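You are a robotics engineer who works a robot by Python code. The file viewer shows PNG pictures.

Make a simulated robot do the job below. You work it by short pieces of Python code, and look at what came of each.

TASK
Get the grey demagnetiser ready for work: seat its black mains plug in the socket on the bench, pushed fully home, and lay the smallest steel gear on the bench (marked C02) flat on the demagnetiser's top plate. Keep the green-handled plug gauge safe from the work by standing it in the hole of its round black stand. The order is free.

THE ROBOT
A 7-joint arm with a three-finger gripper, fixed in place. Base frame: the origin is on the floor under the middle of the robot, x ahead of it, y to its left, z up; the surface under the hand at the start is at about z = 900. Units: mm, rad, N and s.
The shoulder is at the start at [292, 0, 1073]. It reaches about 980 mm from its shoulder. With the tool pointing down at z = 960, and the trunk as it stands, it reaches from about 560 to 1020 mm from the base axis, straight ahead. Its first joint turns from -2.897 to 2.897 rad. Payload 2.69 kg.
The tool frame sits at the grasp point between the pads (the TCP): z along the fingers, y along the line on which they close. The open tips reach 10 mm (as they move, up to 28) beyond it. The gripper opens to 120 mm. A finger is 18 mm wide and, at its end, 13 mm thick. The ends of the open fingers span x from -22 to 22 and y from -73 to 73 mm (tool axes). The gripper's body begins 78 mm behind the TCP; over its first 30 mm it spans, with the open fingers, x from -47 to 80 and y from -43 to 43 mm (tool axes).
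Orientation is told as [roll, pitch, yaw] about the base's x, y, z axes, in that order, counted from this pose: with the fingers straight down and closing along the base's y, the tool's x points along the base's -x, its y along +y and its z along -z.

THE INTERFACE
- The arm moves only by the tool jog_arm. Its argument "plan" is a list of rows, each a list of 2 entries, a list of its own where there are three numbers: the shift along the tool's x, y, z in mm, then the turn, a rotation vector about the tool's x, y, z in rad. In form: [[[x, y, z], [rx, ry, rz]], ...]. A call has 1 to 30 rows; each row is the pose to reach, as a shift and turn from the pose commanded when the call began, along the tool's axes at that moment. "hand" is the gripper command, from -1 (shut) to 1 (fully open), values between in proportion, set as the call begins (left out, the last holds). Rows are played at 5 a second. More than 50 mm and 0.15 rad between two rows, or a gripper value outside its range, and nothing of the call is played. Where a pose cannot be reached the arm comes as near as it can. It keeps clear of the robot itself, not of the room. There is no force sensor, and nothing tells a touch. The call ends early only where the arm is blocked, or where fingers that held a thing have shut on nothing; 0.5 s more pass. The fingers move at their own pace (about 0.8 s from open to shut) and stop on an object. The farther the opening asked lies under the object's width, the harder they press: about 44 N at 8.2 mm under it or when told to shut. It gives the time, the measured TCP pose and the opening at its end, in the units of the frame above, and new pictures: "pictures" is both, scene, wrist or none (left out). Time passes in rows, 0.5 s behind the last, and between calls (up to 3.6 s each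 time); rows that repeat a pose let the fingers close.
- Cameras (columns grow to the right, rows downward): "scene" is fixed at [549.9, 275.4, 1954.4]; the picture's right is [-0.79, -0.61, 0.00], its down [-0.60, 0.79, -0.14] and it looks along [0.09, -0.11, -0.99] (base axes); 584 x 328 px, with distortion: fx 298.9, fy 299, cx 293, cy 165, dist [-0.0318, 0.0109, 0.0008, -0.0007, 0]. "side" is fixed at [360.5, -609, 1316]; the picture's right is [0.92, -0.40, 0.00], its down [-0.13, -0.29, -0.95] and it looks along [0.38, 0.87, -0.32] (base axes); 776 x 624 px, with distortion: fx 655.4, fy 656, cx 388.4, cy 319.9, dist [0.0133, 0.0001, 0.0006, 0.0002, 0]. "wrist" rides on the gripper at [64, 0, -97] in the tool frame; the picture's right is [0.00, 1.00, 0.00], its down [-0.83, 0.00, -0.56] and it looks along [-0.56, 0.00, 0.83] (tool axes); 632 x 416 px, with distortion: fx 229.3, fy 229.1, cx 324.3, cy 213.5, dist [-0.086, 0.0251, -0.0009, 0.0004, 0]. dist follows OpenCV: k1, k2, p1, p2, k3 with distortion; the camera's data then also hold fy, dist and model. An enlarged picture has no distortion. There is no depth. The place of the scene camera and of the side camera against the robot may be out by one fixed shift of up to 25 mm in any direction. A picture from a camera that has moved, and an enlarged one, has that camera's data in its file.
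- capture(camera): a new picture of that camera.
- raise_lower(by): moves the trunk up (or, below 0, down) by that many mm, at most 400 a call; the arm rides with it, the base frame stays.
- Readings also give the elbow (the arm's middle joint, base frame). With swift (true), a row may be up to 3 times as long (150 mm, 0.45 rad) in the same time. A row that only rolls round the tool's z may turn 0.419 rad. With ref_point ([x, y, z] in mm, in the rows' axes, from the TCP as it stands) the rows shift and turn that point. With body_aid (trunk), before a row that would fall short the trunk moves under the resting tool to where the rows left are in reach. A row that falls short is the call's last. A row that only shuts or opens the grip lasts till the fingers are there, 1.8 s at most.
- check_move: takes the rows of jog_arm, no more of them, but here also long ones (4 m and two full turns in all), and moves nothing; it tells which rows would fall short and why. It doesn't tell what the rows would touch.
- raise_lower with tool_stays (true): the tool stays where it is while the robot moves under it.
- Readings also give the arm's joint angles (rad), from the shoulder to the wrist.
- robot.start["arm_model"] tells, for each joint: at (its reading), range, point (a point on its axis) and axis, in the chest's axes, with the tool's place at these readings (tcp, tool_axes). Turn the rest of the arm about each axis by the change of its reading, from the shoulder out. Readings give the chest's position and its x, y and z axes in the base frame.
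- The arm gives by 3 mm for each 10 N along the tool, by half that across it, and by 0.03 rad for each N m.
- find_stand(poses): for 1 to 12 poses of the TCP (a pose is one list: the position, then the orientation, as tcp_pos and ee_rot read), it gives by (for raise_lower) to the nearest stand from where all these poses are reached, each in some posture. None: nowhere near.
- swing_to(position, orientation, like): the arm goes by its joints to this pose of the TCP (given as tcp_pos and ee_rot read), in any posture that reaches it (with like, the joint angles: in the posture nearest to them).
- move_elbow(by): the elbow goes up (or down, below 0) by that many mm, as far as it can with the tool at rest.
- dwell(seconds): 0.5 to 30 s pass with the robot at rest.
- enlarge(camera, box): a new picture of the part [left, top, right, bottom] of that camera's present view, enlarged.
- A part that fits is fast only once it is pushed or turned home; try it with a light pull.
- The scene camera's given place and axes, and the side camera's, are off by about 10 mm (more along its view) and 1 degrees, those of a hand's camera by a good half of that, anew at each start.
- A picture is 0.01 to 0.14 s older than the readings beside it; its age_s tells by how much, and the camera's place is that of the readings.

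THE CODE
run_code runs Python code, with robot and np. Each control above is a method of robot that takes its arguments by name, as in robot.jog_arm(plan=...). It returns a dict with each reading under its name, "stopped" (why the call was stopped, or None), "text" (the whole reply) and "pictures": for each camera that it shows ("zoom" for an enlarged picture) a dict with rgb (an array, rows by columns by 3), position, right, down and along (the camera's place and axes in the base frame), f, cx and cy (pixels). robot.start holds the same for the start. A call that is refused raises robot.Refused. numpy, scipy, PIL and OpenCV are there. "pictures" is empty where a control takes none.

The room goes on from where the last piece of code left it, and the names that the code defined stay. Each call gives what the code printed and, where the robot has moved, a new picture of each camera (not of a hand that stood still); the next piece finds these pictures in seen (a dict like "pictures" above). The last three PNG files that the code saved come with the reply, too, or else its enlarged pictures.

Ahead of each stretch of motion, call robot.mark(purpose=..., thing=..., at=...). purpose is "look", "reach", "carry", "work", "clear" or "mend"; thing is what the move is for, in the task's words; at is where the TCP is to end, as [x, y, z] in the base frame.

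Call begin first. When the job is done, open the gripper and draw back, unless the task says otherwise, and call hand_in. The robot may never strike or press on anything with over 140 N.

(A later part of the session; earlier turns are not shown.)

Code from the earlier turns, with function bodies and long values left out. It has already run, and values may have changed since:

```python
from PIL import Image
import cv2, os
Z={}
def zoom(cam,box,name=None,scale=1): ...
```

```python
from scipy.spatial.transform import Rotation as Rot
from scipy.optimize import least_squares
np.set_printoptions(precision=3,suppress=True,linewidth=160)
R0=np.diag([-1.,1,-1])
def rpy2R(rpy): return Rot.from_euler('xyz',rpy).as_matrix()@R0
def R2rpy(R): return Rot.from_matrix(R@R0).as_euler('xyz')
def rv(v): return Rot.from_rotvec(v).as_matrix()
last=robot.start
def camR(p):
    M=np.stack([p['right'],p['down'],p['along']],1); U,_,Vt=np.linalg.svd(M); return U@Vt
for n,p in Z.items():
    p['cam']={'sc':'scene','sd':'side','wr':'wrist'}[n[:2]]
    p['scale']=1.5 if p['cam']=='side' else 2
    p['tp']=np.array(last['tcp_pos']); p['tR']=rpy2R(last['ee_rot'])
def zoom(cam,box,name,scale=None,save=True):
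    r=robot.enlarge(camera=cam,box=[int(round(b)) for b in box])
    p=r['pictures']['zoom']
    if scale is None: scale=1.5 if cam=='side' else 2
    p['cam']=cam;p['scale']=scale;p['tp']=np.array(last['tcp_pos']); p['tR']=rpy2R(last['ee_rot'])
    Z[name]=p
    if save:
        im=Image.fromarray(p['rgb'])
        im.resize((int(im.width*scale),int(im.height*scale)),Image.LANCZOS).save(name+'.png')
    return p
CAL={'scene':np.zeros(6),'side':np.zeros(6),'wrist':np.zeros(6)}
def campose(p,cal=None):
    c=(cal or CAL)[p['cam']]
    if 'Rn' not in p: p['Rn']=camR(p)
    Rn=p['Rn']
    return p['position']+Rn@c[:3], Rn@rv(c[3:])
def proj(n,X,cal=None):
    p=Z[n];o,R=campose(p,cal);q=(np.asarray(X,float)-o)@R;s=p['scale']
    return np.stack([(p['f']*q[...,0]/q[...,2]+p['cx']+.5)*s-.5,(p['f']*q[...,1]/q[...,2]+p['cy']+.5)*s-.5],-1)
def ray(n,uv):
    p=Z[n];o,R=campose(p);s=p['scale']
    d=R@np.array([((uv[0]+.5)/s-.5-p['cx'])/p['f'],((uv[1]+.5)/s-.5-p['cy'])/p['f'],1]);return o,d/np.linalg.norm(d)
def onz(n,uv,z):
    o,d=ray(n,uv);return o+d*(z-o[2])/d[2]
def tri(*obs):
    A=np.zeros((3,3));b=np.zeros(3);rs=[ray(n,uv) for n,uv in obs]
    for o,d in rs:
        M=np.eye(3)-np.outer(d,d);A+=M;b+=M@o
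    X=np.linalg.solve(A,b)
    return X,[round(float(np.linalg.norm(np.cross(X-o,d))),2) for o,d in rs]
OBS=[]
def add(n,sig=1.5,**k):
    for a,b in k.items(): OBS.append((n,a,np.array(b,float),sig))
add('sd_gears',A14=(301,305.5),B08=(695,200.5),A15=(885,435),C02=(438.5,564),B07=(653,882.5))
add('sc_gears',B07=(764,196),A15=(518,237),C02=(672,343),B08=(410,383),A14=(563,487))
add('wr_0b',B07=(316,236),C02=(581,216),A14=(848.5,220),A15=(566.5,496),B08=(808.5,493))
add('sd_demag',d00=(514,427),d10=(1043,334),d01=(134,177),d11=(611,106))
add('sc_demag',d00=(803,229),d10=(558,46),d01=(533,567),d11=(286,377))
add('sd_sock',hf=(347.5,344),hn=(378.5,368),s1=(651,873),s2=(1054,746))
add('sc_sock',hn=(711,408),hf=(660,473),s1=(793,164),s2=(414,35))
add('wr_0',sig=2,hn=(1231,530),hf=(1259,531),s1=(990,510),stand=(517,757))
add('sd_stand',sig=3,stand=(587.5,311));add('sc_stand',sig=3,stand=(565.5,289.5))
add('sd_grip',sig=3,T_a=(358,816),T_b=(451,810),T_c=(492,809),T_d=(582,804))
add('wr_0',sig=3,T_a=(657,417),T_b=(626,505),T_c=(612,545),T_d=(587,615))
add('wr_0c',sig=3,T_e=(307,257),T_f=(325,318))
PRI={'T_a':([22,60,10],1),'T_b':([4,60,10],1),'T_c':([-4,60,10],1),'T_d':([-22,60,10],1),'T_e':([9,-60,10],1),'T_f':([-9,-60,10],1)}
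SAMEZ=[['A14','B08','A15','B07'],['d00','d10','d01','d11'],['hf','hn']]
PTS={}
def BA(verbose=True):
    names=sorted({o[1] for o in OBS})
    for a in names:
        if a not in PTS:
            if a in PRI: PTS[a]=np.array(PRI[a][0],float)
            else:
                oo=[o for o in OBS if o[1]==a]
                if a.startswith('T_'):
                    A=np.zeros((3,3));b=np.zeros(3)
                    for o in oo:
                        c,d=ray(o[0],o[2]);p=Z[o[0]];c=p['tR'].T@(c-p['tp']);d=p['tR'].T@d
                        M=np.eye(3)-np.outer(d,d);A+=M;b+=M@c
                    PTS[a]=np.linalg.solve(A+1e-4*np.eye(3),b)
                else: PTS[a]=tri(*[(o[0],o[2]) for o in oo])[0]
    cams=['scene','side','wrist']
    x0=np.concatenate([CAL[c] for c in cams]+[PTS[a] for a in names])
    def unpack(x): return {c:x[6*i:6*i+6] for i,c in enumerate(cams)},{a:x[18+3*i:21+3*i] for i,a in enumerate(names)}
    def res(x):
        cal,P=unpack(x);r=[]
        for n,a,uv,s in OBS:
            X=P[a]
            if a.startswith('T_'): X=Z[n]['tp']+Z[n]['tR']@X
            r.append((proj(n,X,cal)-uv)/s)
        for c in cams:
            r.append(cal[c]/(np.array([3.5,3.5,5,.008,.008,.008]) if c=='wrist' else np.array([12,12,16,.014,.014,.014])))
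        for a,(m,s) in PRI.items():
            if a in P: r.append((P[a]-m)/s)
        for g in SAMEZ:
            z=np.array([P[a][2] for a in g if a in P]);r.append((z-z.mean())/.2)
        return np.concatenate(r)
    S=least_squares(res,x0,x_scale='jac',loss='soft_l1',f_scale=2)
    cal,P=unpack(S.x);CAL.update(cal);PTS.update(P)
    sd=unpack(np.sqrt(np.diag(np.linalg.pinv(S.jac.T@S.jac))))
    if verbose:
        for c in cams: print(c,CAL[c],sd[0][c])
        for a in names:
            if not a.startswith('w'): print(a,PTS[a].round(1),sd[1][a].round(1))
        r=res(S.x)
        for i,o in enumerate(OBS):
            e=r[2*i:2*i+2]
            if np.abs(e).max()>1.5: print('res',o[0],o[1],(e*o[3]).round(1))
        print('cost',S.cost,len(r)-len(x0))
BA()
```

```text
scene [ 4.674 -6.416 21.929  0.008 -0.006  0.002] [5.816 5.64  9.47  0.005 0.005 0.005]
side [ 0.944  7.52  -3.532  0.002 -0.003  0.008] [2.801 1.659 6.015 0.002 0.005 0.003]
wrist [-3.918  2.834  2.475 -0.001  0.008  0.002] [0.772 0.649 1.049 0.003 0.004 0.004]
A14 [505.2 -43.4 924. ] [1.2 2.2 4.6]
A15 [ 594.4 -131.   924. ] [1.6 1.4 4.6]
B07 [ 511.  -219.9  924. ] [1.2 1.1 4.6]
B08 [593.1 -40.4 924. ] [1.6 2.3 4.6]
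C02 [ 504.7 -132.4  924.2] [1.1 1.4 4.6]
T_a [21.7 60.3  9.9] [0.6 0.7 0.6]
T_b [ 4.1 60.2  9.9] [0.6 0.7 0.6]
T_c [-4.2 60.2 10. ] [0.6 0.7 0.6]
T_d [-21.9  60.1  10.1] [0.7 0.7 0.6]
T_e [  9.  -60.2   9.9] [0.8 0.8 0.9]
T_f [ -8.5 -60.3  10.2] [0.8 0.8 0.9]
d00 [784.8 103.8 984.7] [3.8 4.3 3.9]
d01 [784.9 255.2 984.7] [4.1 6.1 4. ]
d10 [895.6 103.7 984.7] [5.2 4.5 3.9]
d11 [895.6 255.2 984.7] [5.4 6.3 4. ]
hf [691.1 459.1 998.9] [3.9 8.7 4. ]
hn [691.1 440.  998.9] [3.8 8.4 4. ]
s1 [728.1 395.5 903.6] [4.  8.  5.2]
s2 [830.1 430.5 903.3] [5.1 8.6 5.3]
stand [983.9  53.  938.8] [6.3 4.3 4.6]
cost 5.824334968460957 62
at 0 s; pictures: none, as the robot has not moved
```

```python
from PIL import ImageDraw
def ortho(n,z,x0,x1,y0,y1,res=4):
    # picture: up=+x, left=+y
    xs=np.arange(x1,x0,-1/res);ys=np.arange(y1,y0,-1/res)
    X,Y=np.meshgrid(xs,ys,indexing='ij')
    uv=proj(n,np.stack([X,Y,np.full_like(X,z)],-1));uv=(uv+.5)/Z[n]['scale']-.5
    im=cv2.remap(Z[n]['rgb'],uv[...,0].astype('f4'),uv[...,1].astype('f4'),cv2.INTER_CUBIC)
    return im,(lambda P:((y1-P[1])*res,(x1-P[0])*res))
def grid(im,f,x0,x1,y0,y1,step=20):
    I=Image.fromarray(im);d=ImageDraw.Draw(I)
    for x in range(int(np.ceil(x0/step)*step),int(x1),step):
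        d.text((2,f((x,y1))[1]-5),str(x),fill=(255,0,0))
        for y in range(int(np.ceil(y0/step)*step),int(y1),step):
            u,v=f((x,y));d.line([u-3,v,u+3,v],fill=(255,0,0));d.line([u,v-3,u,v+3],fill=(255,0,0))
    for y in range(int(np.ceil(y0/step)*step),int(y1),step): d.text((f((x1,y))[0]-8,2),str(y),fill=(255,0,0))
    return I,d
def drawfingers(d,f,c,yaw,op,col):
    R=rpy2R([0,0,yaw])
    for xa,xb,s in [(4,22,1),(-22,-4,1),(-9,9,-1)]:
        P=[np.array(c)+R@np.array([x,s*y,0]) for x,y in [(xa,op/2),(xb,op/2),(xb,op/2+13),(xa,op/2+13),(xa,op/2)]]
        d.line([f(p) for p in P],fill=col,width=2)
b=(440,660,-280,20)
im,f=ortho('wr_0b',924,*b);I,d=grid(im,f,*b)
drawfingers(d,f,PTS['C02'],np.radians(-45),70,(255,255,0))
drawfingers(d,f,PTS['C02'],np.radians(-133),70,(0,255,255))
I.save('o1.png')
zoom('side',[350,400,460,470],'sd_gauge')
b=(580,800,-40,200)
im,f=ortho('sc_plug',909,*b);I,d=grid(im,f,*b);I.save('o2.png')
print('pins',onz('sd_plug',(490,829),899.5),onz('sd_plug',(650,835),899.5))
```

```text
pins [687.225 133.093 899.5  ] [703.808 123.789 899.5  ]
at 0 s; pictures: o1.png, sd_gauge.png, o2.png
```

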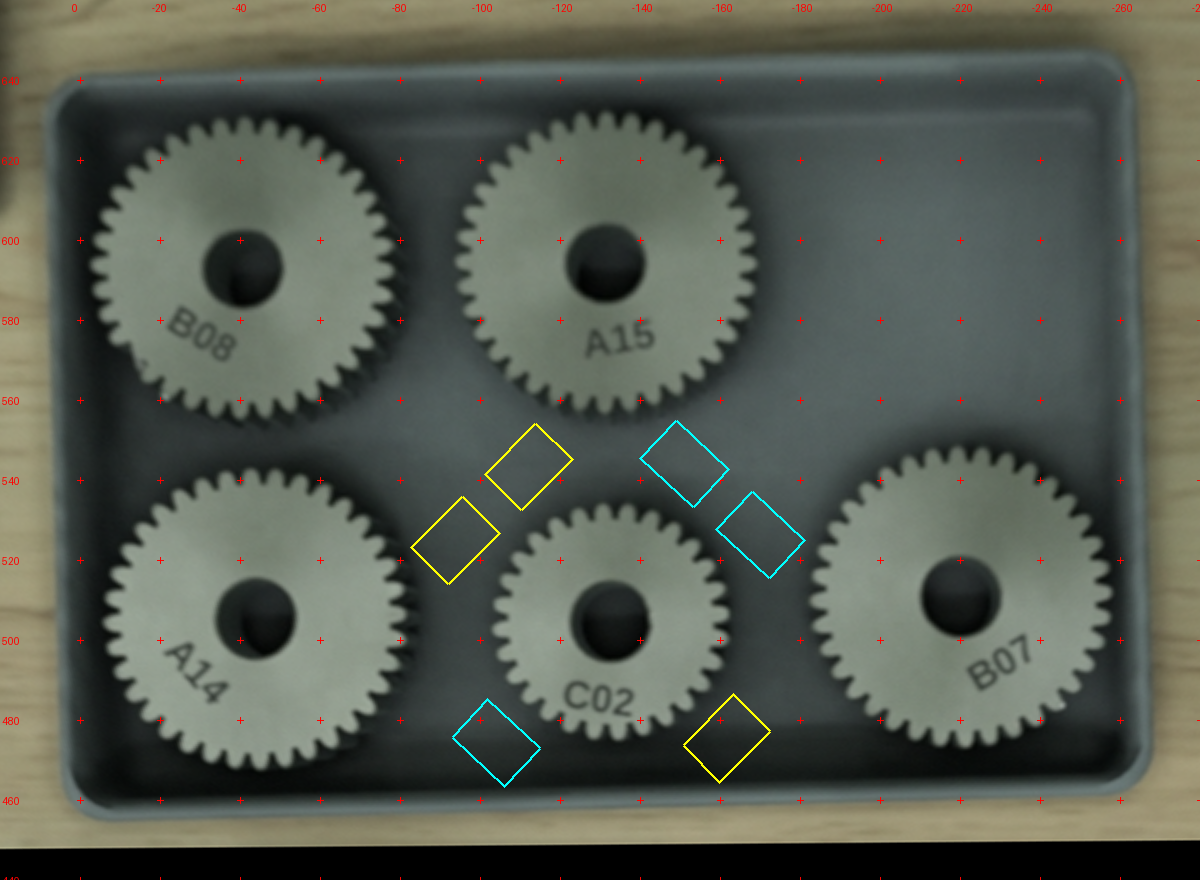

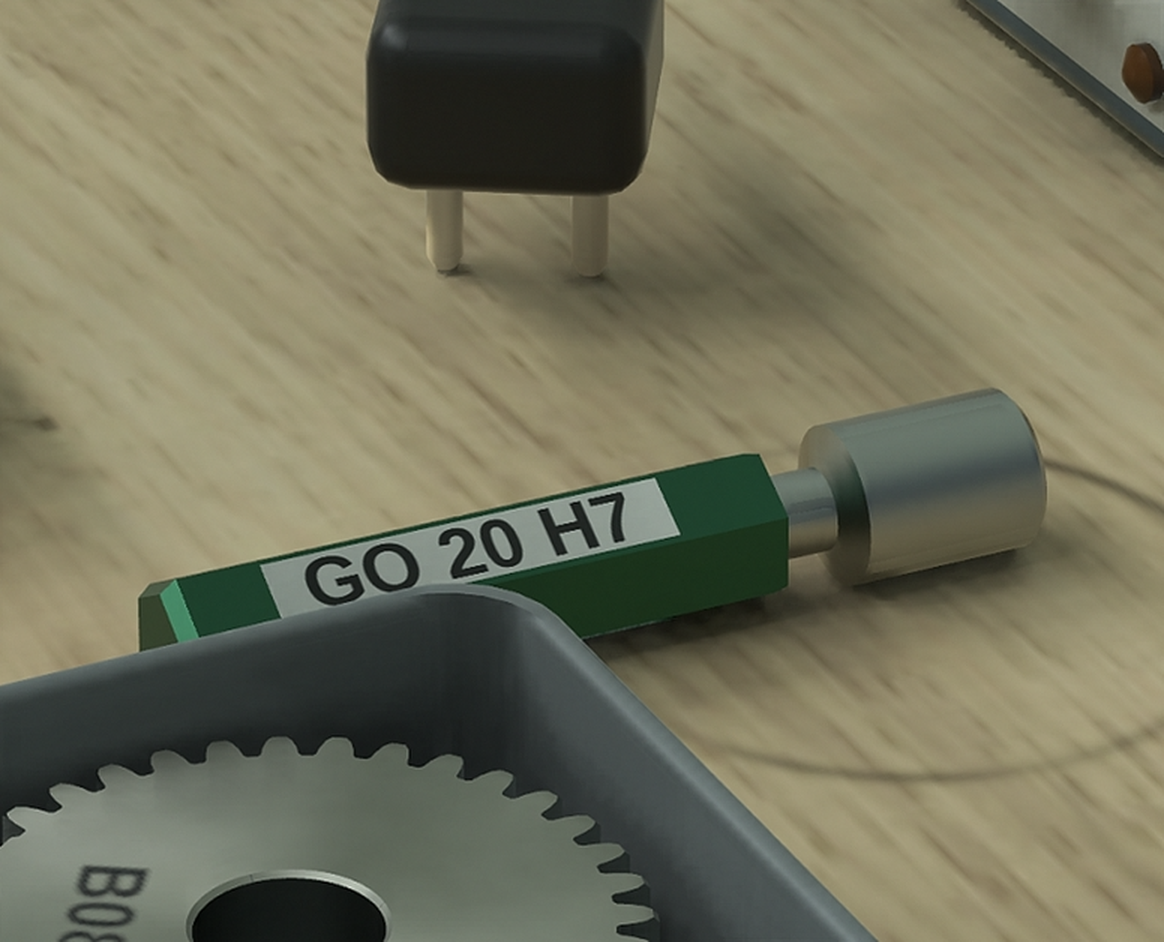

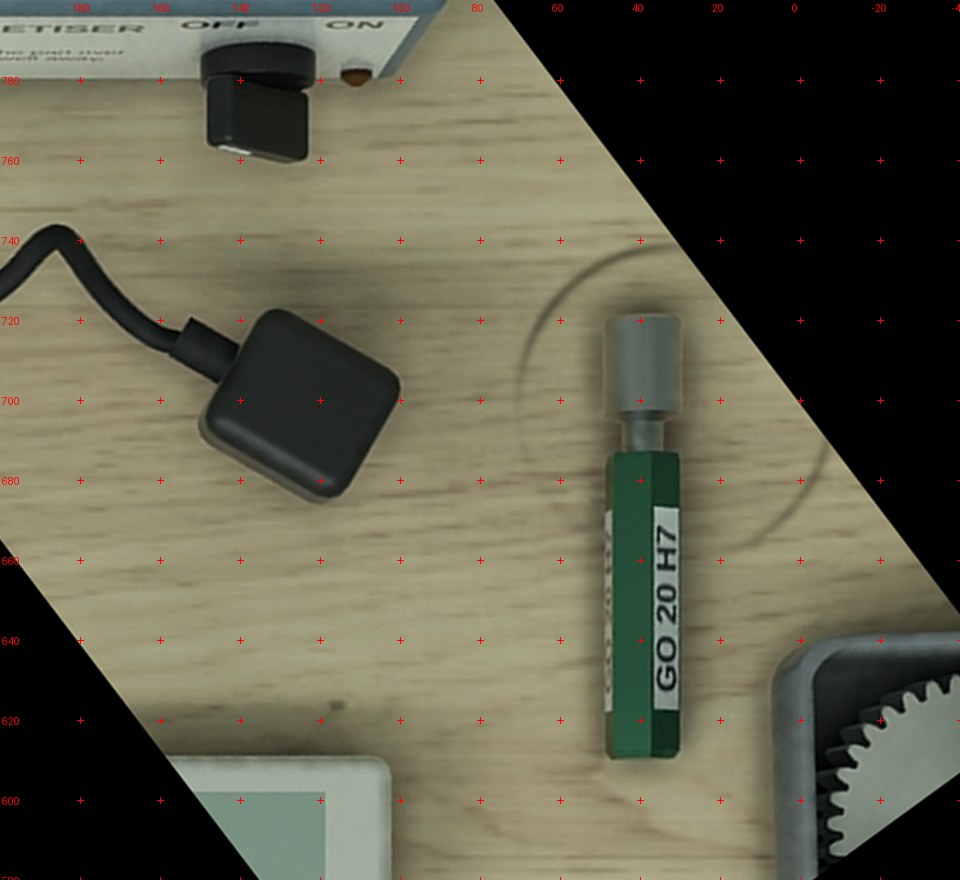

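```python
def pose(p,R): return [float(v) for v in p]+[float(v) for v in R2rpy(R)]
def Rz(a): return rv([0,0,np.radians(a)])
def Ry(a): return rv([0,np.radians(a),0])
def Rx(a): return rv([np.radians(a),0,0])
RH=np.stack([[0,0,1.],[0,-1,0],[1,0,0]],1)  # fingers along +x, camera above
KP={'gear':pose([505,-132,935],Rz(-42)@R0),'gearup':pose([505,-132,1000],Rz(-42)@R0),
'plate':pose([840,180,1017],Rz(0)@R0),'gauge':pose([645,39,930],R0),
'stand':pose([960,53,985],RH),'stand45':pose([966,35,985],Rz(45)@RH),'stand90':pose([984,30,985],Rz(90)@RH),
'plug':pose([695,128,950],Rz(60)@R0),'sock':pose([660,450,999],RH)}
for k,v in KP.items():
    print(k,np.round(v,2),robot.find_stand(poses=[v])['text'])
print(robot.find_stand(poses=list(KP.values()))['text'])
def rel(p,R,p0=None,Rb=None):
    if p0 is None: p0=np.array(last['tcp_pos']);Rb=rpy2R(last['ee_rot'])
    return [[float(v) for v in Rb.T@(np.array(p)-p0)],[float(v) for v in Rot.from_matrix(Rb.T@R).as_rotvec()]]
print(robot.check_move(plan=[rel([505,-132,1000],Rz(-42)@R0),rel([505,-132,935],Rz(-42)@R0)])['text'])
```

```text
code9:9: UserWarning: Gimbal lock detected. Setting third angle to zero since it is not possible to uniquely determine all angles.
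  'stand':pose([960,53,985],RH),'stand45':pose([966,35,985],Rz(45)@RH),'stand90':pose([984,30,985],Rz(90)@RH),
code9:10: UserWarning: Gimbal lock detected. Setting third angle to zero since it is not possible to uniquely determine all angles.
  'plug':pose([695,128,950],Rz(60)@R0),'sock':pose([660,450,999],RH)}
gear [ 505.   -132.    935.      0.      0.     -0.73] by: -100.0
gearup [ 505.   -132.   1000.      0.      0.     -0.73] by: 0.0
plate [ 840.  180. 1017.    0.    0.    0.] by: 0.0
gauge [645.  39. 930.   0.   0.   0.] by: 0.0
stand [960.    53.   985.     3.14   1.57   0.  ] by: 0.0
stand45 [966.    35.   985.     2.36   1.57   0.  ] by: 0.0
stand90 [984.    30.   985.     1.57   1.57   0.  ] by: -200.0
plug [695.   128.   950.     0.     0.     1.05] by: 0.0
sock [660.   450.   999.     3.14   1.57   0.  ] by: 0.0
by: -100.0
would fall short: row 2 (row 2: joint 4 at its end (1 is at the shoulder); short by 49.0 mm and 0.0 rad; the last pose is in reach with the trunk moved by -100.0 mm; with body_aid the robot looks for a place from which the rows are in reach)
at 0 s; pictures: scene, wrist, side
```

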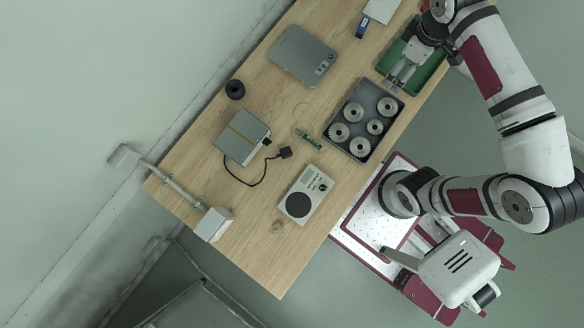

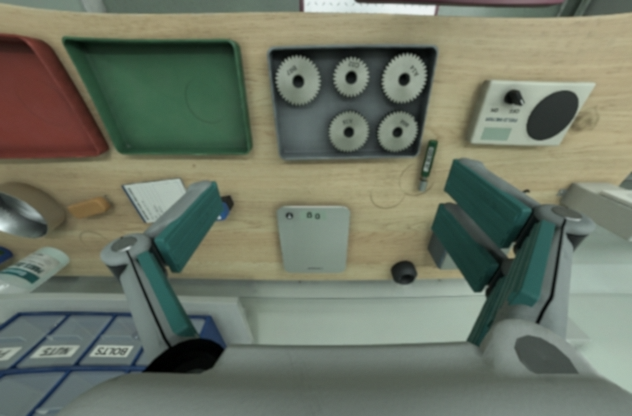

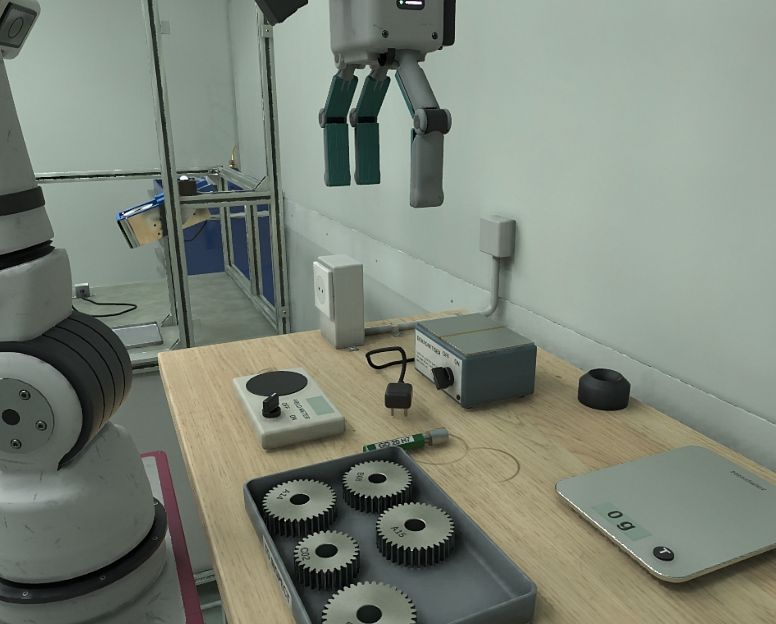

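```python
import warnings; warnings.filterwarnings('ignore')
AM=robot.start['arm_model'];qa=np.array(AM['at']);AP=np.array(AM['point']);AX=np.array(AM['axis']);AX/=np.linalg.norm(AX,axis=1)[:,None];QR=np.array(AM['range'])
def fk(q,chest):
    R=np.eye(3);t=np.array(chest,float);ps=[];ax=[]
    for i in range(7):
        ps.append(R@AP[i]+t);ax.append(R@AX[i])
        Ri=rv(AX[i]*(q[i]-qa[i]));t=t+R@(AP[i]-Ri@AP[i]);R=R@Ri
    return R@np.array(AM['tcp'])+t,R@np.array(AM['tool_axes']).T,np.array(ps),np.array(ax)
def ik(q,p,R,chest,it=30):
    q=np.array(q,float)
    for k in range(it):
        t,Rc,ps,ax=fk(q,chest)
        J=np.vstack([np.cross(ax,t-ps).T/300,ax.T]);e=np.r_[(p-t)/300,Rot.from_matrix(R@Rc.T).as_rotvec()]
        Ji=J.T@np.linalg.inv(J@J.T+1e-4*np.eye(6))
        q+=Ji@e
        if np.abs(e).max()<1e-4:break
    return q
from scipy.spatial.transform import Slerp
def simto(q,p,R,chest,n=20):
    t,Rc,_,_=fk(q,chest);w=Rot.from_matrix(R@Rc.T).as_rotvec();m=9
    for s in np.linspace(0,1,n+1)[1:]:
        q=ik(q,t+(np.array(p)-t)*s,rv(w*s)@Rc,chest);m=min(m,abs(q[5]))
    return q,m
for az in (30,45,60):
  ch=np.array([294.5,.4,1072.5-100]);q=qa.copy()
  print('az',az)
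  for nm,p,R in [('gear',[505,-132,933],Rz(-42)@R0),('plate',[840,180,1017],Rz(-20)@R0),('gauge',[640,39,930],Ry(-10)@R0),('up',[700,20,1080],Ry(-10)@R0),
    ('standup',[966,35,1050],Rz(az)@Ry(10)@RH),('stand',[966,35,985],Rz(az)@Ry(10)@RH),('back',[900,-30,1080],Rz(az)@Ry(10)@RH),('plug',[695,128,950],Rz(60)@R0),('mid',[660,300,1050],Rz(130)@Ry(45)@R0),('sock',[620,450,999],RH),('sock',[680,450,999],RH)]:
    q,m=simto(q,p,R,ch);ps=fk(q,ch)[2]
    print(nm,q.round(2),'minq6',round(m,2),'elbow',ps[3].round(),'wrist',ps[5].round())
```

```text
az 30
gear [ 0.52 -0.2  -0.04  2.48 -0.01  0.86  0.19] minq6 0.86 elbow [ 259.   19. 1366.] wrist [ 505. -132. 1168.]
plate [-0.06  0.55  0.42  1.29 -0.22  1.35  0.82] minq6 0.87 elbow [ 526.   30. 1291.] wrist [ 840.  180. 1252.]
gauge [ 0.29 -0.04  0.41  2.34 -0.01  0.66  0.12] minq6 0.66 elbow [ 317.    9. 1367.] wrist [ 599.   39. 1162.]
up [ 0.33 -0.05  0.36  1.89  0.01  1.13  0.03] minq6 0.69 elbow [ 314.    8. 1367.] wrist [ 659.   20. 1312.]
standup [0.49 0.48 0.41 1.91 2.14 0.72 0.52] minq6 0.72 elbow [ 489.  -87. 1305.] wrist [ 765.  -81. 1091.]
stand [0.46 0.6  0.37 1.95 2.24 0.8  0.34] minq6 0.72 elbow [ 524.  -98. 1278.] wrist [ 765.  -81. 1026.]
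back [0.66 0.33 0.37 2.04 1.95 0.86 0.68] minq6 0.81 elbow [ 428.  -86. 1334.] wrist [ 699. -146. 1121.]
plug [ 0.08  0.21  0.45  1.98  6.17  0.97 -0.63] minq6 0.29 elbow [ 411.    7. 1350.] wrist [ 695.  128. 1185.]
mid [-0.53  0.41  0.66  1.67  5.37  1.63 -0.89] minq6 1.0 elbow [ 440.  114. 1322.] wrist [ 553.  428. 1216.]
sock [-0.96  0.65  0.52  2.02  4.4   1.73 -0.59] minq6 1.61 elbow [ 429.  228. 1266.] wrist [385. 450. 999.]
sock [-0.88  0.66  0.47  1.97  4.3   1.63 -0.62] minq6 1.63 elbow [ 451.  219. 1262.] wrist [445. 450. 999.]
az 45
gear [ 0.52 -0.2  -0.04  2.48 -0.01  0.86  0.19] minq6 0.86 elbow [ 259.   19. 1366.] wrist [ 505. -132. 1168.]
plate [-0.06  0.55  0.42  1.29 -0.22  1.35  0.82] minq6 0.87 elbow [ 526.   30. 1291.] wrist [ 840.  180. 1252.]
gauge [ 0.29 -0.04  0.41  2.34 -0.01  0.66  0.12] minq6 0.66 elbow [ 317.    9. 1367.] wrist [ 599.   39. 1162.]
up [ 0.33 -0.05  0.36  1.89  0.01  1.13  0.03] minq6 0.69 elbow [ 314.    8. 1367.] wrist [ 659.   20. 1312.]
standup [0.54 0.58 0.39 1.74 1.69 0.88 0.81] minq6 0.88 elbow [ 510. -111. 1284.] wrist [ 802. -129. 1091.]
stand [0.53 0.68 0.39 1.78 1.77 0.9  0.63] minq6 0.88 elbow [ 538. -127. 1256.] wrist [ 802. -129. 1026.]
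back [0.69 0.44 0.35 1.86 1.6  1.05 0.87] minq6 0.91 elbow [ 455. -116. 1314.] wrist [ 736. -194. 1121.]
plug [ 0.14  0.22  0.51  1.98  6.16  0.97 -0.61] minq6 0.18 elbow [ 413.    3. 1350.] wrist [ 695.  128. 1185.]
mid [-0.49  0.42  0.71  1.67  5.36  1.65 -0.88] minq6 1.0 elbow [ 446.  111. 1320.] wrist [ 553.  428. 1216.]
sock [-0.93  0.66  0.55  2.02  4.38  1.75 -0.6 ] minq6 1.63 elbow [ 436.  227. 1264.] wrist [385. 450. 999.]
sock [-0.85  0.67  0.51  1.97  4.29  1.65 -0.63] minq6 1.65 elbow [ 457.  217. 1260.] wrist [445. 450. 999.]
az 60
gear [ 0.52 -0.2  -0.04  2.48 -0.01  0.86  0.19] minq6 0.86 elbow [ 259.   19. 1366.] wrist [ 505. -132. 1168.]
plate [-0.06  0.55  0.42  1.29 -0.22  1.35  0.82] minq6 0.87 elbow [ 526.   30. 1291.] wrist [ 840.  180. 1252.]
gauge [ 0.29 -0.04  0.41  2.34 -0.01  0.66  0.12] minq6 0.66 elbow [ 317.    9. 1367.] wrist [ 599.   39. 1162.]
up [ 0.33 -0.05  0.36  1.89  0.01  1.13  0.03] minq6 0.69 elbow [ 314.    8. 1367.] wrist [ 659.   20. 1312.]
standup [0.53 0.7  0.36 1.51 1.39 1.11 1.  ] minq6 1.11 elbow [ 542. -128. 1252.] wrist [ 850. -166. 1091.]
stand [0.53 0.79 0.37 1.55 1.42 1.09 0.86] minq6 1.09 elbow [ 563. -142. 1224.] wrist [ 850. -166. 1026.]
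back [0.68 0.57 0.34 1.64 1.35 1.26 1.  ] minq6 1.1 elbow [ 489. -141. 1286.] wrist [ 784. -231. 1121.]
plug [ 1.75 -0.76  1.56  1.98  3.95 -1.29  1.62] minq6 0.03 elbow [ 379.  260. 1258.] wrist [ 695.  128. 1185.]
mid [ 1.23 -0.97  1.52  1.67  3.38 -1.24  1.23] minq6 1.24 elbow [ 222.  317. 1198.] wrist [ 553.  427. 1217.]
sock [ 0.84 -1.57  1.51  2.02  3.31 -0.28  1.36] minq6 0.28 elbow [ 61. 318. 978.] wrist [385. 450. 999.]
sock [ 0.99 -1.55  1.52  1.97  3.31 -0.19  1.36] minq6 0.19 elbow [110. 349. 984.] wrist [445. 450. 999.]
at 0 s; pictures: none, as the robot has not moved
```

```python
CMD=[np.array(last['tcp_pos']),rpy2R(last['ee_rot'])]
def lerp(A,B,s):
    w=Rot.from_matrix(B[1]@A[1].T).as_rotvec();return (A[0]+(B[0]-A[0])*s,rv(w*s)@A[1])
def dense(way,blend):
    W=[(np.array(p,float),R) for p,R in way];out=[W[0]];cur=W[0]
    for i in range(1,len(W)):
        if i<len(W)-1:
            b=blend[i-1] if np.ndim(blend) else blend
            L0=np.linalg.norm(W[i][0]-W[i-1][0]);L1=np.linalg.norm(W[i+1][0]-W[i][0])
            a=lerp(W[i],W[i-1],min(.5,b/max(L0,1e-6)));c=lerp(W[i],W[i+1],min(.5,b/max(L1,1e-6)))
            out+=[lerp(cur,a,s) for s in np.linspace(0,1,31)[1:]]
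            out+=[lerp(lerp(a,W[i],s),lerp(W[i],c,s),s) for s in np.linspace(0,1,31)[1:]];cur=c
        else: out+=[lerp(cur,W[i],s) for s in np.linspace(0,1,31)[1:]]
    return out
def plan(way,blend=40,v=44,w=.135,ramp=2.0,start=None):
    D=dense([start or tuple(CMD)]+list(way),blend)
    ds=[max(np.linalg.norm(b[0]-a[0])/v,Rot.from_matrix(b[1]@a[1].T).magnitude()/w,1e-9) for a,b in zip(D,D[1:])]
    S=np.r_[0,np.cumsum(ds)];L=S[-1];n=max(1,int(np.ceil(L+min(ramp,L))));rp=min(ramp,n/2)
    t=np.linspace(0,n,2001);vel=np.minimum(1,np.minimum(t,n-t)/max(rp,1e-6));s=np.cumsum(vel);s=s/s[-1]*L
    out=[]
    for k in range(1,n+1):
        sk=np.interp(k,t,s);i=min(np.searchsorted(S,sk,side='right')-1,len(D)-2)
        out.append(lerp(D[i],D[i+1],min(1,(sk-S[i])/ds[i])))
    out[-1]=D[-1];return out
def h(op): return float(np.clip(op/60-1,-1,1))
def show(r):
    R=rpy2R(r['ee_rot']);print('t',r['time_s'],'tcp',r['tcp_pos'],'rot',r['ee_rot'],'open',r['opening'],'stop',r['stopped'])
    print('  err',(np.array(r['tcp_pos'])-CMD[0]).round(1),Rot.from_matrix(R@CMD[1].T).as_rotvec().round(4),'q',r['joint angles'],'elbow',r['elbow'],'chest',r['chest position'])
def play(P,hand=None,pictures=None):
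    global last
    for i in range(0,len(P),30):
        Q=P[i:i+30];k={}
        if hand is not None and i==0:k['hand']=hand
        if pictures:k['pictures']=pictures
        last=robot.jog_arm(plan=[rel(p,R,*CMD) for p,R in Q],**k)
        CMD[:]=Q[-1];show(last)
        if last['stopped']:
            print(last['text']);CMD[:]=[np.array(last['tcp_pos']),rpy2R(last['ee_rot'])];return False
    return True
def check(P):
    Q=P if len(P)<=30 else [P[int(round(i))] for i in np.linspace(0,len(P)-1,30)]
    t=robot.check_move(plan=[rel(p,R,*CMD) for p,R in Q])['text'];print(len(P),'rows;',t);return t
def sync(r):
    global last
    last=r;CMD[:]=[np.array(r['tcp_pos']),rpy2R(r['ee_rot'])];show(r)
Rg=Rz(-43)@R0
robot.mark(purpose='reach',thing='smallest steel gear C02',at=[505,-132,935])
sync(robot.raise_lower(by=-100))
print(last['text'])
P=plan([([505,-132.3,1030],Rg),([505,-132.3,980],Rg)])
t=check(P)
if 'row ' not in t: play(P,hand=h(68))
```

```text
t 1.5 tcp [549.8, -174.6, 1186.6] rot [0.0, 0.001, 0.0] open 119.9 stop the arm was blocked; the commanded pose is now the measured one
  err [0. 0. 0.] [0. 0. 0.] q [0.333, -0.269, -0.239, 1.873, -0.063, 1.531, -0.562] elbow [255.6, 13.6, 1399.4] chest [323.3, 0.3, 1010.5]
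time_s: 1.5
tcp_pos: [549.8, -174.6, 1186.6]
ee_rot: [0.0, 0.001, 0.0]
opening: 119.9
joint angles: [0.333, -0.269, -0.239, 1.873, -0.063, 1.531, -0.562]
elbow: [255.6, 13.6, 1399.4]
trunk travel left (down, up): [-307.0, 279.0]
chest position: [323.3, 0.3, 1010.5]
chest axes: [[1.0, 0.0, -0.0005], [0.0, 1.0, 0.0], [0.0005, 0.0, 1.0]]
stopped: the arm was blocked; the commanded pose is now the measured one
9 rows; every row is in reach
at 2 s; pictures: scene, wrist, side
```

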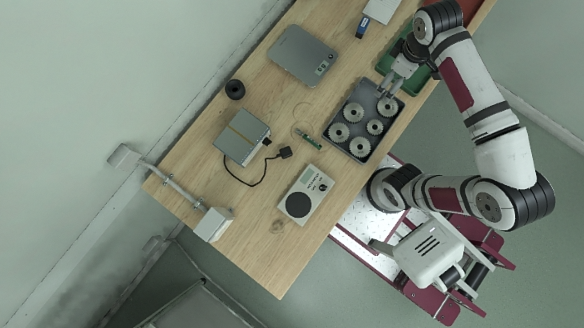

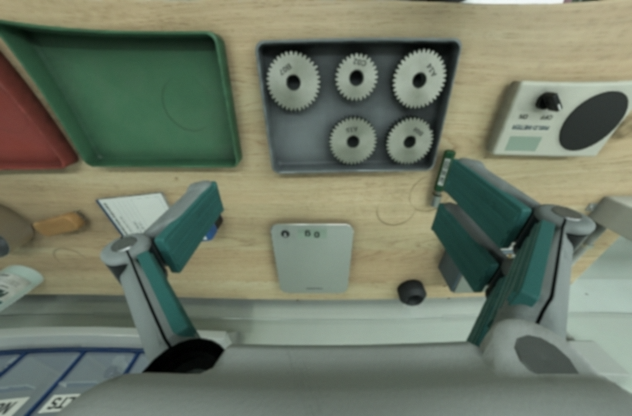

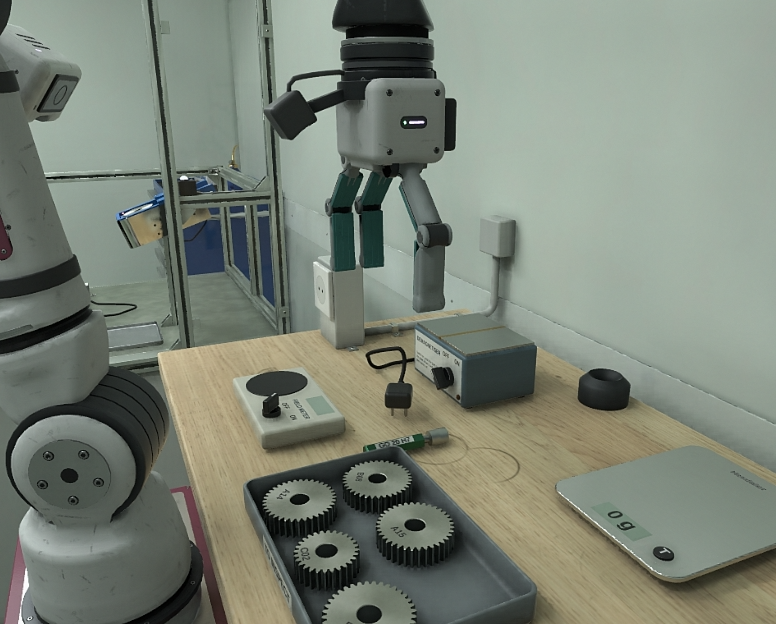

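```python
zoom('scene',[310,140,430,290],'sc_tr')
zoom('side',[0,420,260,624],'sd_tr')
zoom('wrist',[250,0,632,100],'wr_tr')
```

```text
at 2 s; pictures: sc_tr.png, sd_tr.png, wr_tr.png
```

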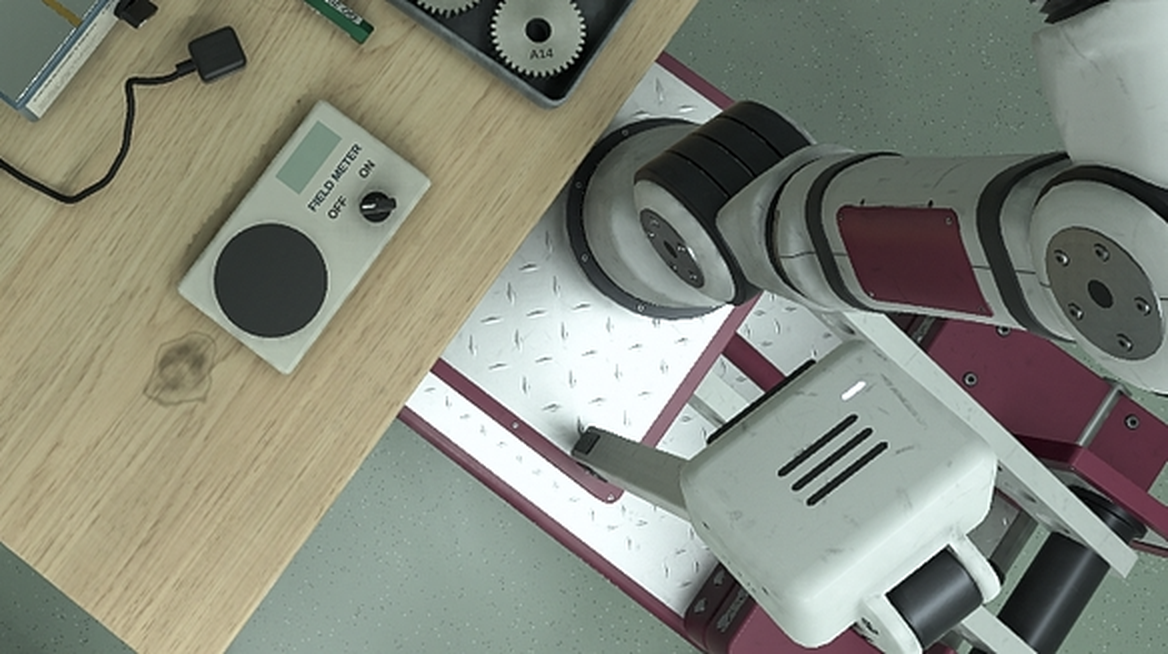

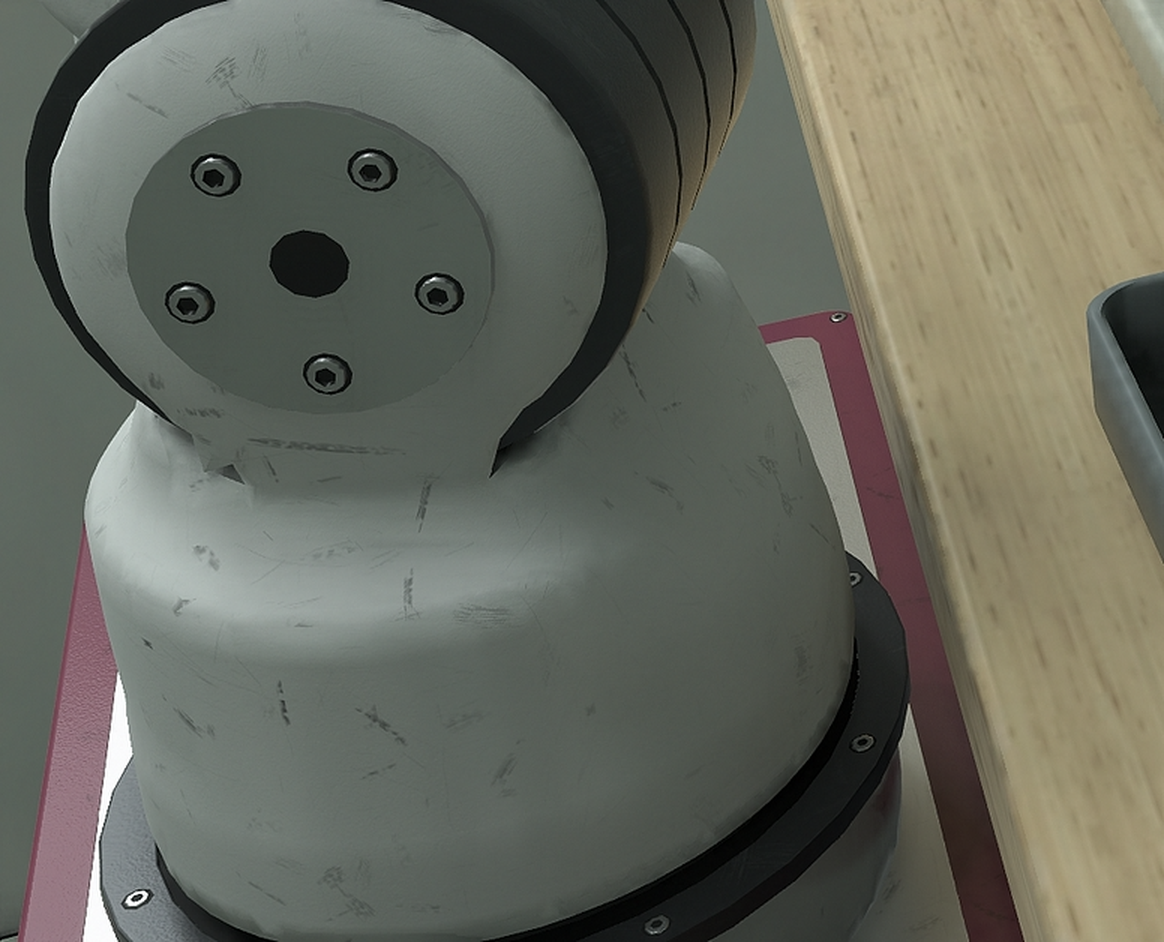

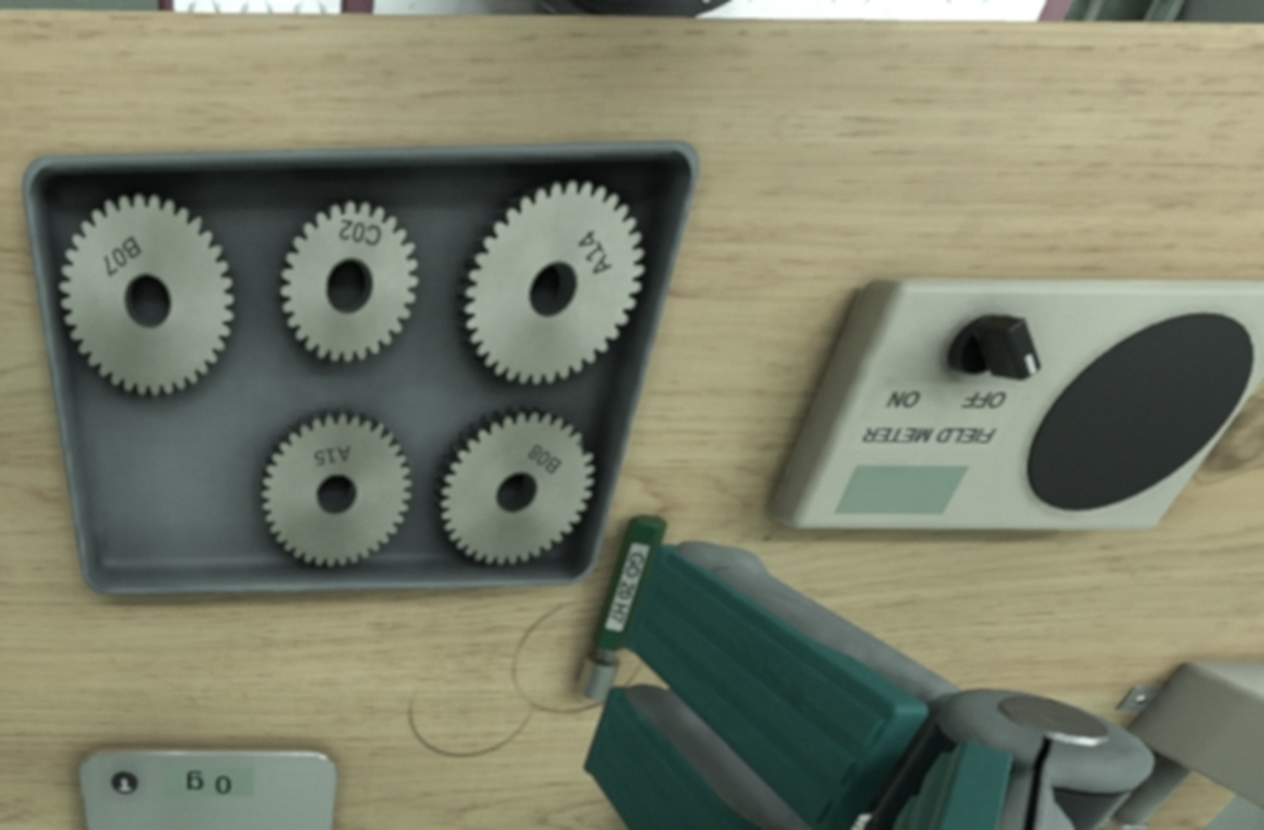

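```python
print('edge',onz('wr_tr',(300,12),900),onz('wr_tr',(1000,21),900),onz('sc_tr',(400,412),900),onz('sc_tr',(660,55),900))
def full(cam,p,name,r):
    K=np.array([[p['f'],0,p['cx']],[0,p['fy'],p['cy']],[0,0,1]]);K2=K.copy();K2[1,1]=p['f']
    q=dict(p);q['rgb']=cv2.undistort(p['rgb'],K,p['dist'],None,K2);q.update(cam=cam,scale=1,tp=np.array(r['tcp_pos']),tR=rpy2R(r['ee_rot']));Z[name]=q
full('side',robot.start['pictures']['side'],'sd_f0',robot.start)
o1,d1=ray('sd_f0',(161.5,454));o2,d2=ray('sd_tr',(838,317));o2=o2-np.array([28.8,0,-62])
A=sum(np.eye(3)-np.outer(d,d) for d in(d1,d2));X=np.linalg.solve(A,(np.eye(3)-np.outer(d1,d1))@o1+(np.eye(3)-np.outer(d2,d2))@o2);print('plate screw at start',X)
for z in (780,800,820,840): print(z,onz('sc_gears',(830,523),z),onz('sd_tr',(838,317),z-62)-[28.8,0,-62],onz('sc_tr',(611,497),z-62)-[28.8,0,-62])
for uv in [(855,640),(908,680),(790,375)]:
    o,d=ray('sd_tr',uv);c=np.array([322.6,.3]);s=(c-o[:2])@d[:2]/(d[:2]@d[:2]);X=o+s*d;print('foot',X,np.linalg.norm(X[:2]-c))
for k,v in KP.items(): print(k,robot.find_stand(poses=[v])['text'])
```

```text
edge [ 414.5   -156.469  900.   ] [414.509 118.897 900.   ] [413.532 262.711 900.   ] [413.464 -93.866 900.   ]
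plate screw at start [390.113 269.092 839.753]
780 [ 371.599 -158.386  780.   ] [397.661 369.132 780.   ] [163.343 206.892 780.   ]
800 [ 374.725 -151.045  800.   ] [395.384 335.896 800.   ] [169.263 207.849 800.   ]
820 [ 377.852 -143.705  820.   ] [393.108 302.66  820.   ] [175.182 208.805 820.   ]
840 [ 380.979 -136.364  840.   ] [390.831 269.424 840.   ] [181.102 209.762 840.   ]
foot [396.031  -4.146 857.14 ] 73.56538635778125
foot [406.548  -6.251 843.952] 84.20326272687612
foot [389.283  -2.994 929.993] 66.76457254515682
gear by: -100.0
gearup by: 0.0
plate by: 0.0
gauge by: 0.0
stand by: 0.0
stand45 by: 0.0
stand90 by: -100.0
plug by: 0.0
sock by: 0.0
at 2 s; pictures: scene, wrist, side
```

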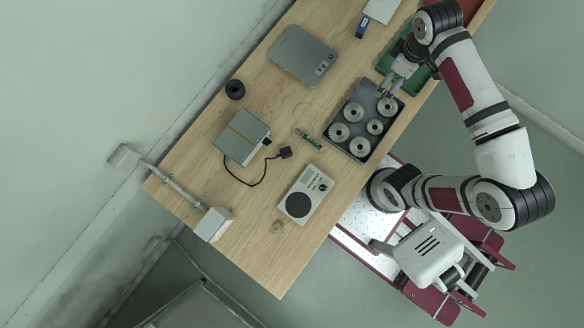

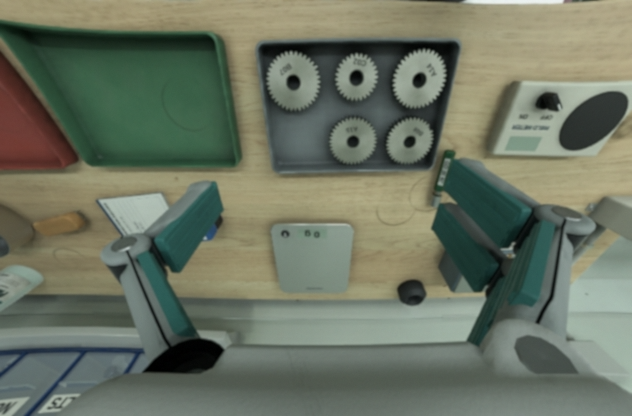

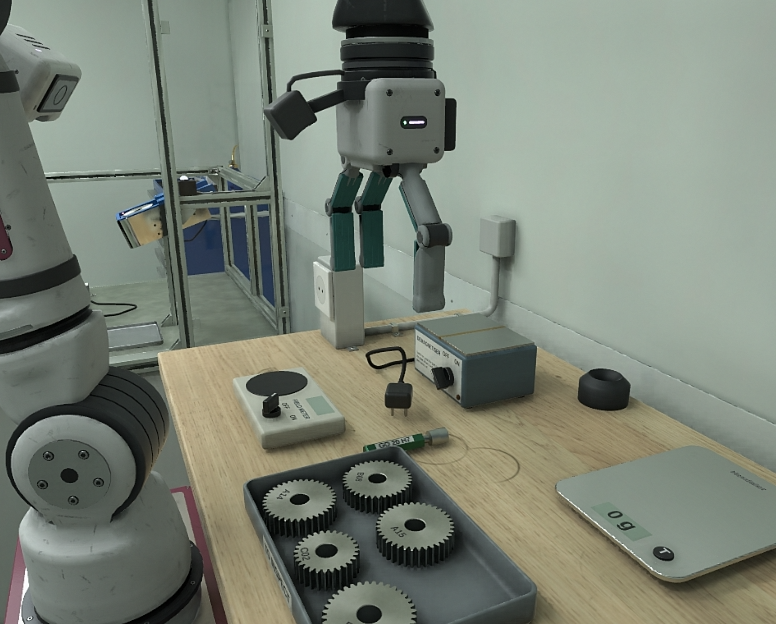

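```python
add('wr_tr',B07=(148,300.5),C02=(349.5,285.5),A14=(553.5,288.5),A15=(336.5,494.5),B08=(516.5,492),s1=(1139,697))
zoom('side',[250,30,510,320],'sd_g1')
robot.mark(purpose='mend',thing='trunk back from the bench edge',at=[550,-175,1187])
sync(robot.raise_lower(by=182,tool_stays=True))
print(last['text'])
for k,v in KP.items(): print(k,robot.find_stand(poses=[v])['text'])
```

```text
t 4.8 tcp [549.8, -173.0, 1184.9] rot [0.0, 0.001, 0.0] open 119.9 stop None
  err [0. 0. 0.] [0. 0. 0.] q [0.297, 0.086, -0.183, 2.059, 0.017, 0.998, -0.489] elbow [270.8, -26.3, 1579.8] chest [208.1, 0.0, 1189.6]
time_s: 4.8
tcp_pos: [549.8, -173.0, 1184.9]
ee_rot: [0.0, 0.001, 0.0]
opening: 119.9
joint angles: [0.297, 0.086, -0.183, 2.059, 0.017, 0.998, -0.489]
elbow: [270.8, -26.3, 1579.8]
trunk travel left (down, up): [-489.0, 97.0]
chest position: [208.1, 0.0, 1189.6]
chest axes: [[1.0, 0.0, -0.0005], [0.0, 1.0, 0.0001], [0.0005, -0.0001, 1.0]]
gear by: 0.0
gearup by: 0.0
plate by: -200.0
gauge by: 0.0
stand by: 0.0
stand45 by: -100.0
stand90 by: -300.0
plug by: 0.0
sock by: 0.0
at 5 s; pictures: scene, wrist, side, sd_g1.png
```

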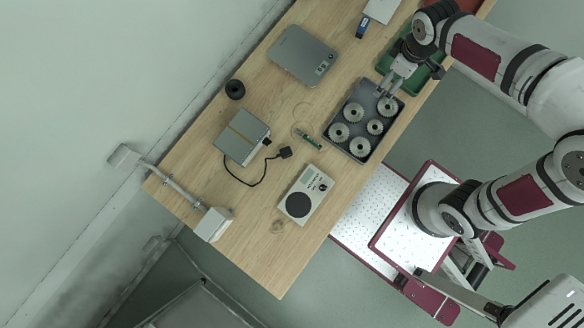

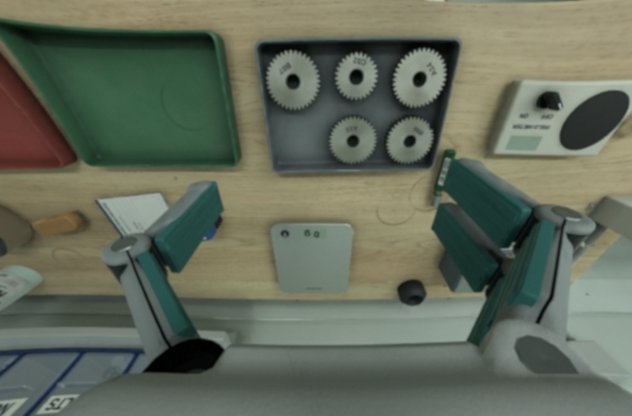

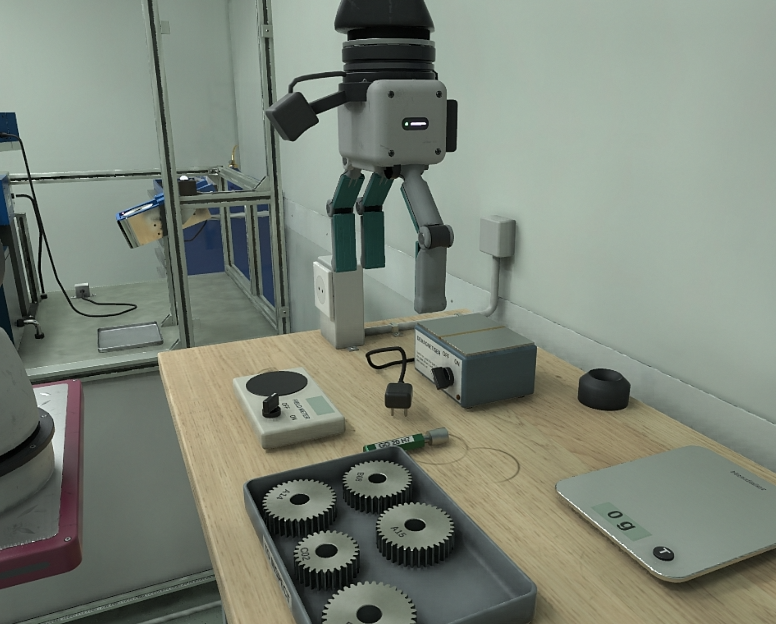

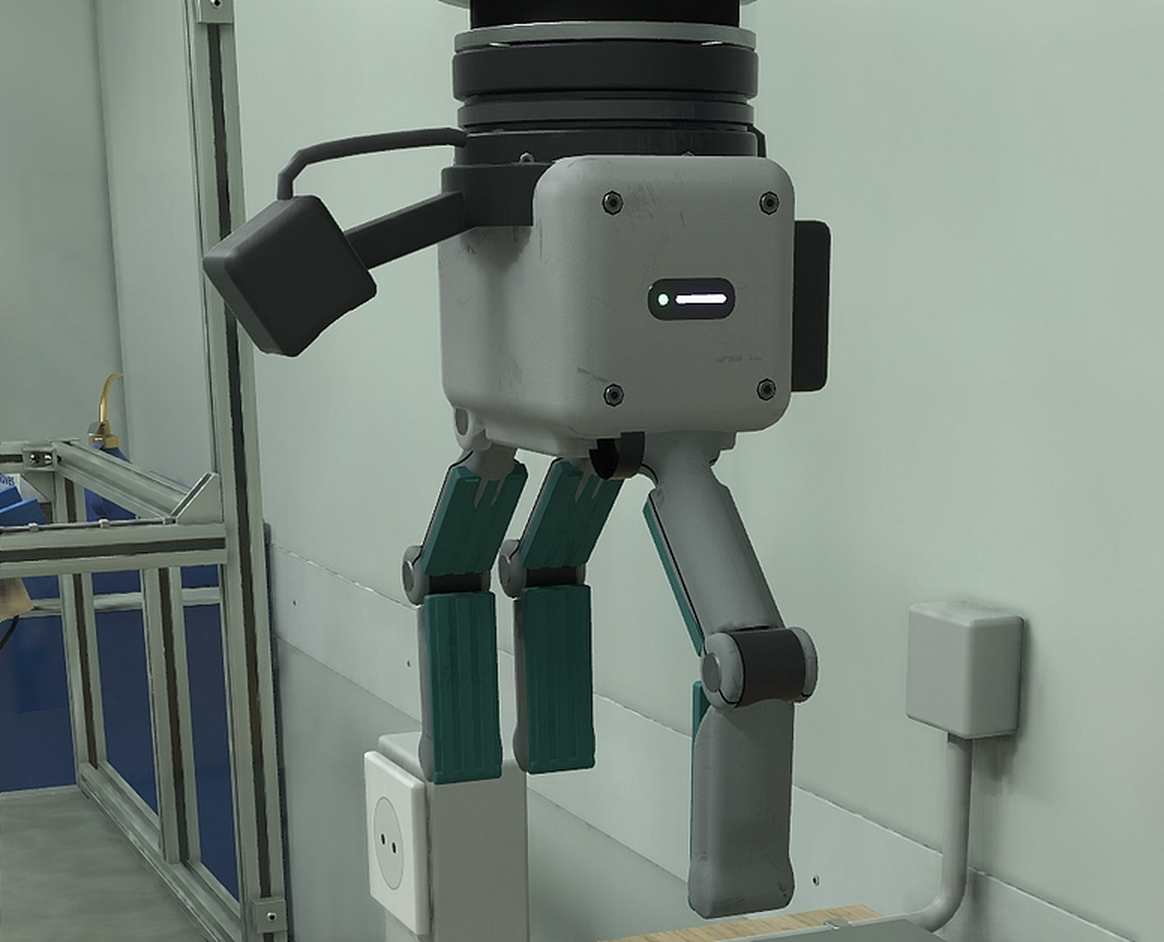

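```python
add('sd_grip',T_s1=(605,148),T_s2=(823,156))
add('sd_g1',T_s1=(614,395),T_s2=(767,389),T_s3=(613,202),T_s4=(770,202))
add('sd_g1',sig=3,T_a=(436,783),T_b=(501,777),T_c=(530,774),T_d=(594,768))
PRI.update({'T_s1':([20,-33,-95],15),'T_s2':([-20,-33,-95],15),'T_s3':([20,-33,-135],15),'T_s4':([-20,-33,-135],15)})
check(plan([([505,-132.3,1030],Rg),([505,-132.3,935],Rg),([505,-132.3,1050],Rg),([840,180,1050],Rg),([840,180,1017],Rg)],blend=0))
P=plan([([505,-132.3,1030],Rg),([505,-132.3,980],Rg)])
t=check(P)
robot.mark(purpose='reach',thing='smallest steel gear C02',at=[505,-132,935])
if t.startswith('every'): play(P,hand=h(68))
zoom('wrist',[180,60,470,300],'wr_g2')
zoom('side',[200,270,480,624],'sd_g2')
zoom('scene',[320,70,420,170],'sc_g2')
```

```text
24 rows; every row is in reach
9 rows; every row is in reach
t 7.6 tcp [502.7, -136.1, 982.3] rot [-0.002, 0.001, -0.75] open 68.0 stop None
  err [-2.3 -3.8  2.3] [-0.001  0.002  0.001] q [0.278, 0.394, -0.168, 2.447, 0.206, 0.312, 0.119] elbow [382.7, -56.7, 1541.4] chest [208.0, 0.0, 1189.6]
at 8 s; pictures: scene, wrist, side, wr_g2.png, sd_g2.png, sc_g2.png
```

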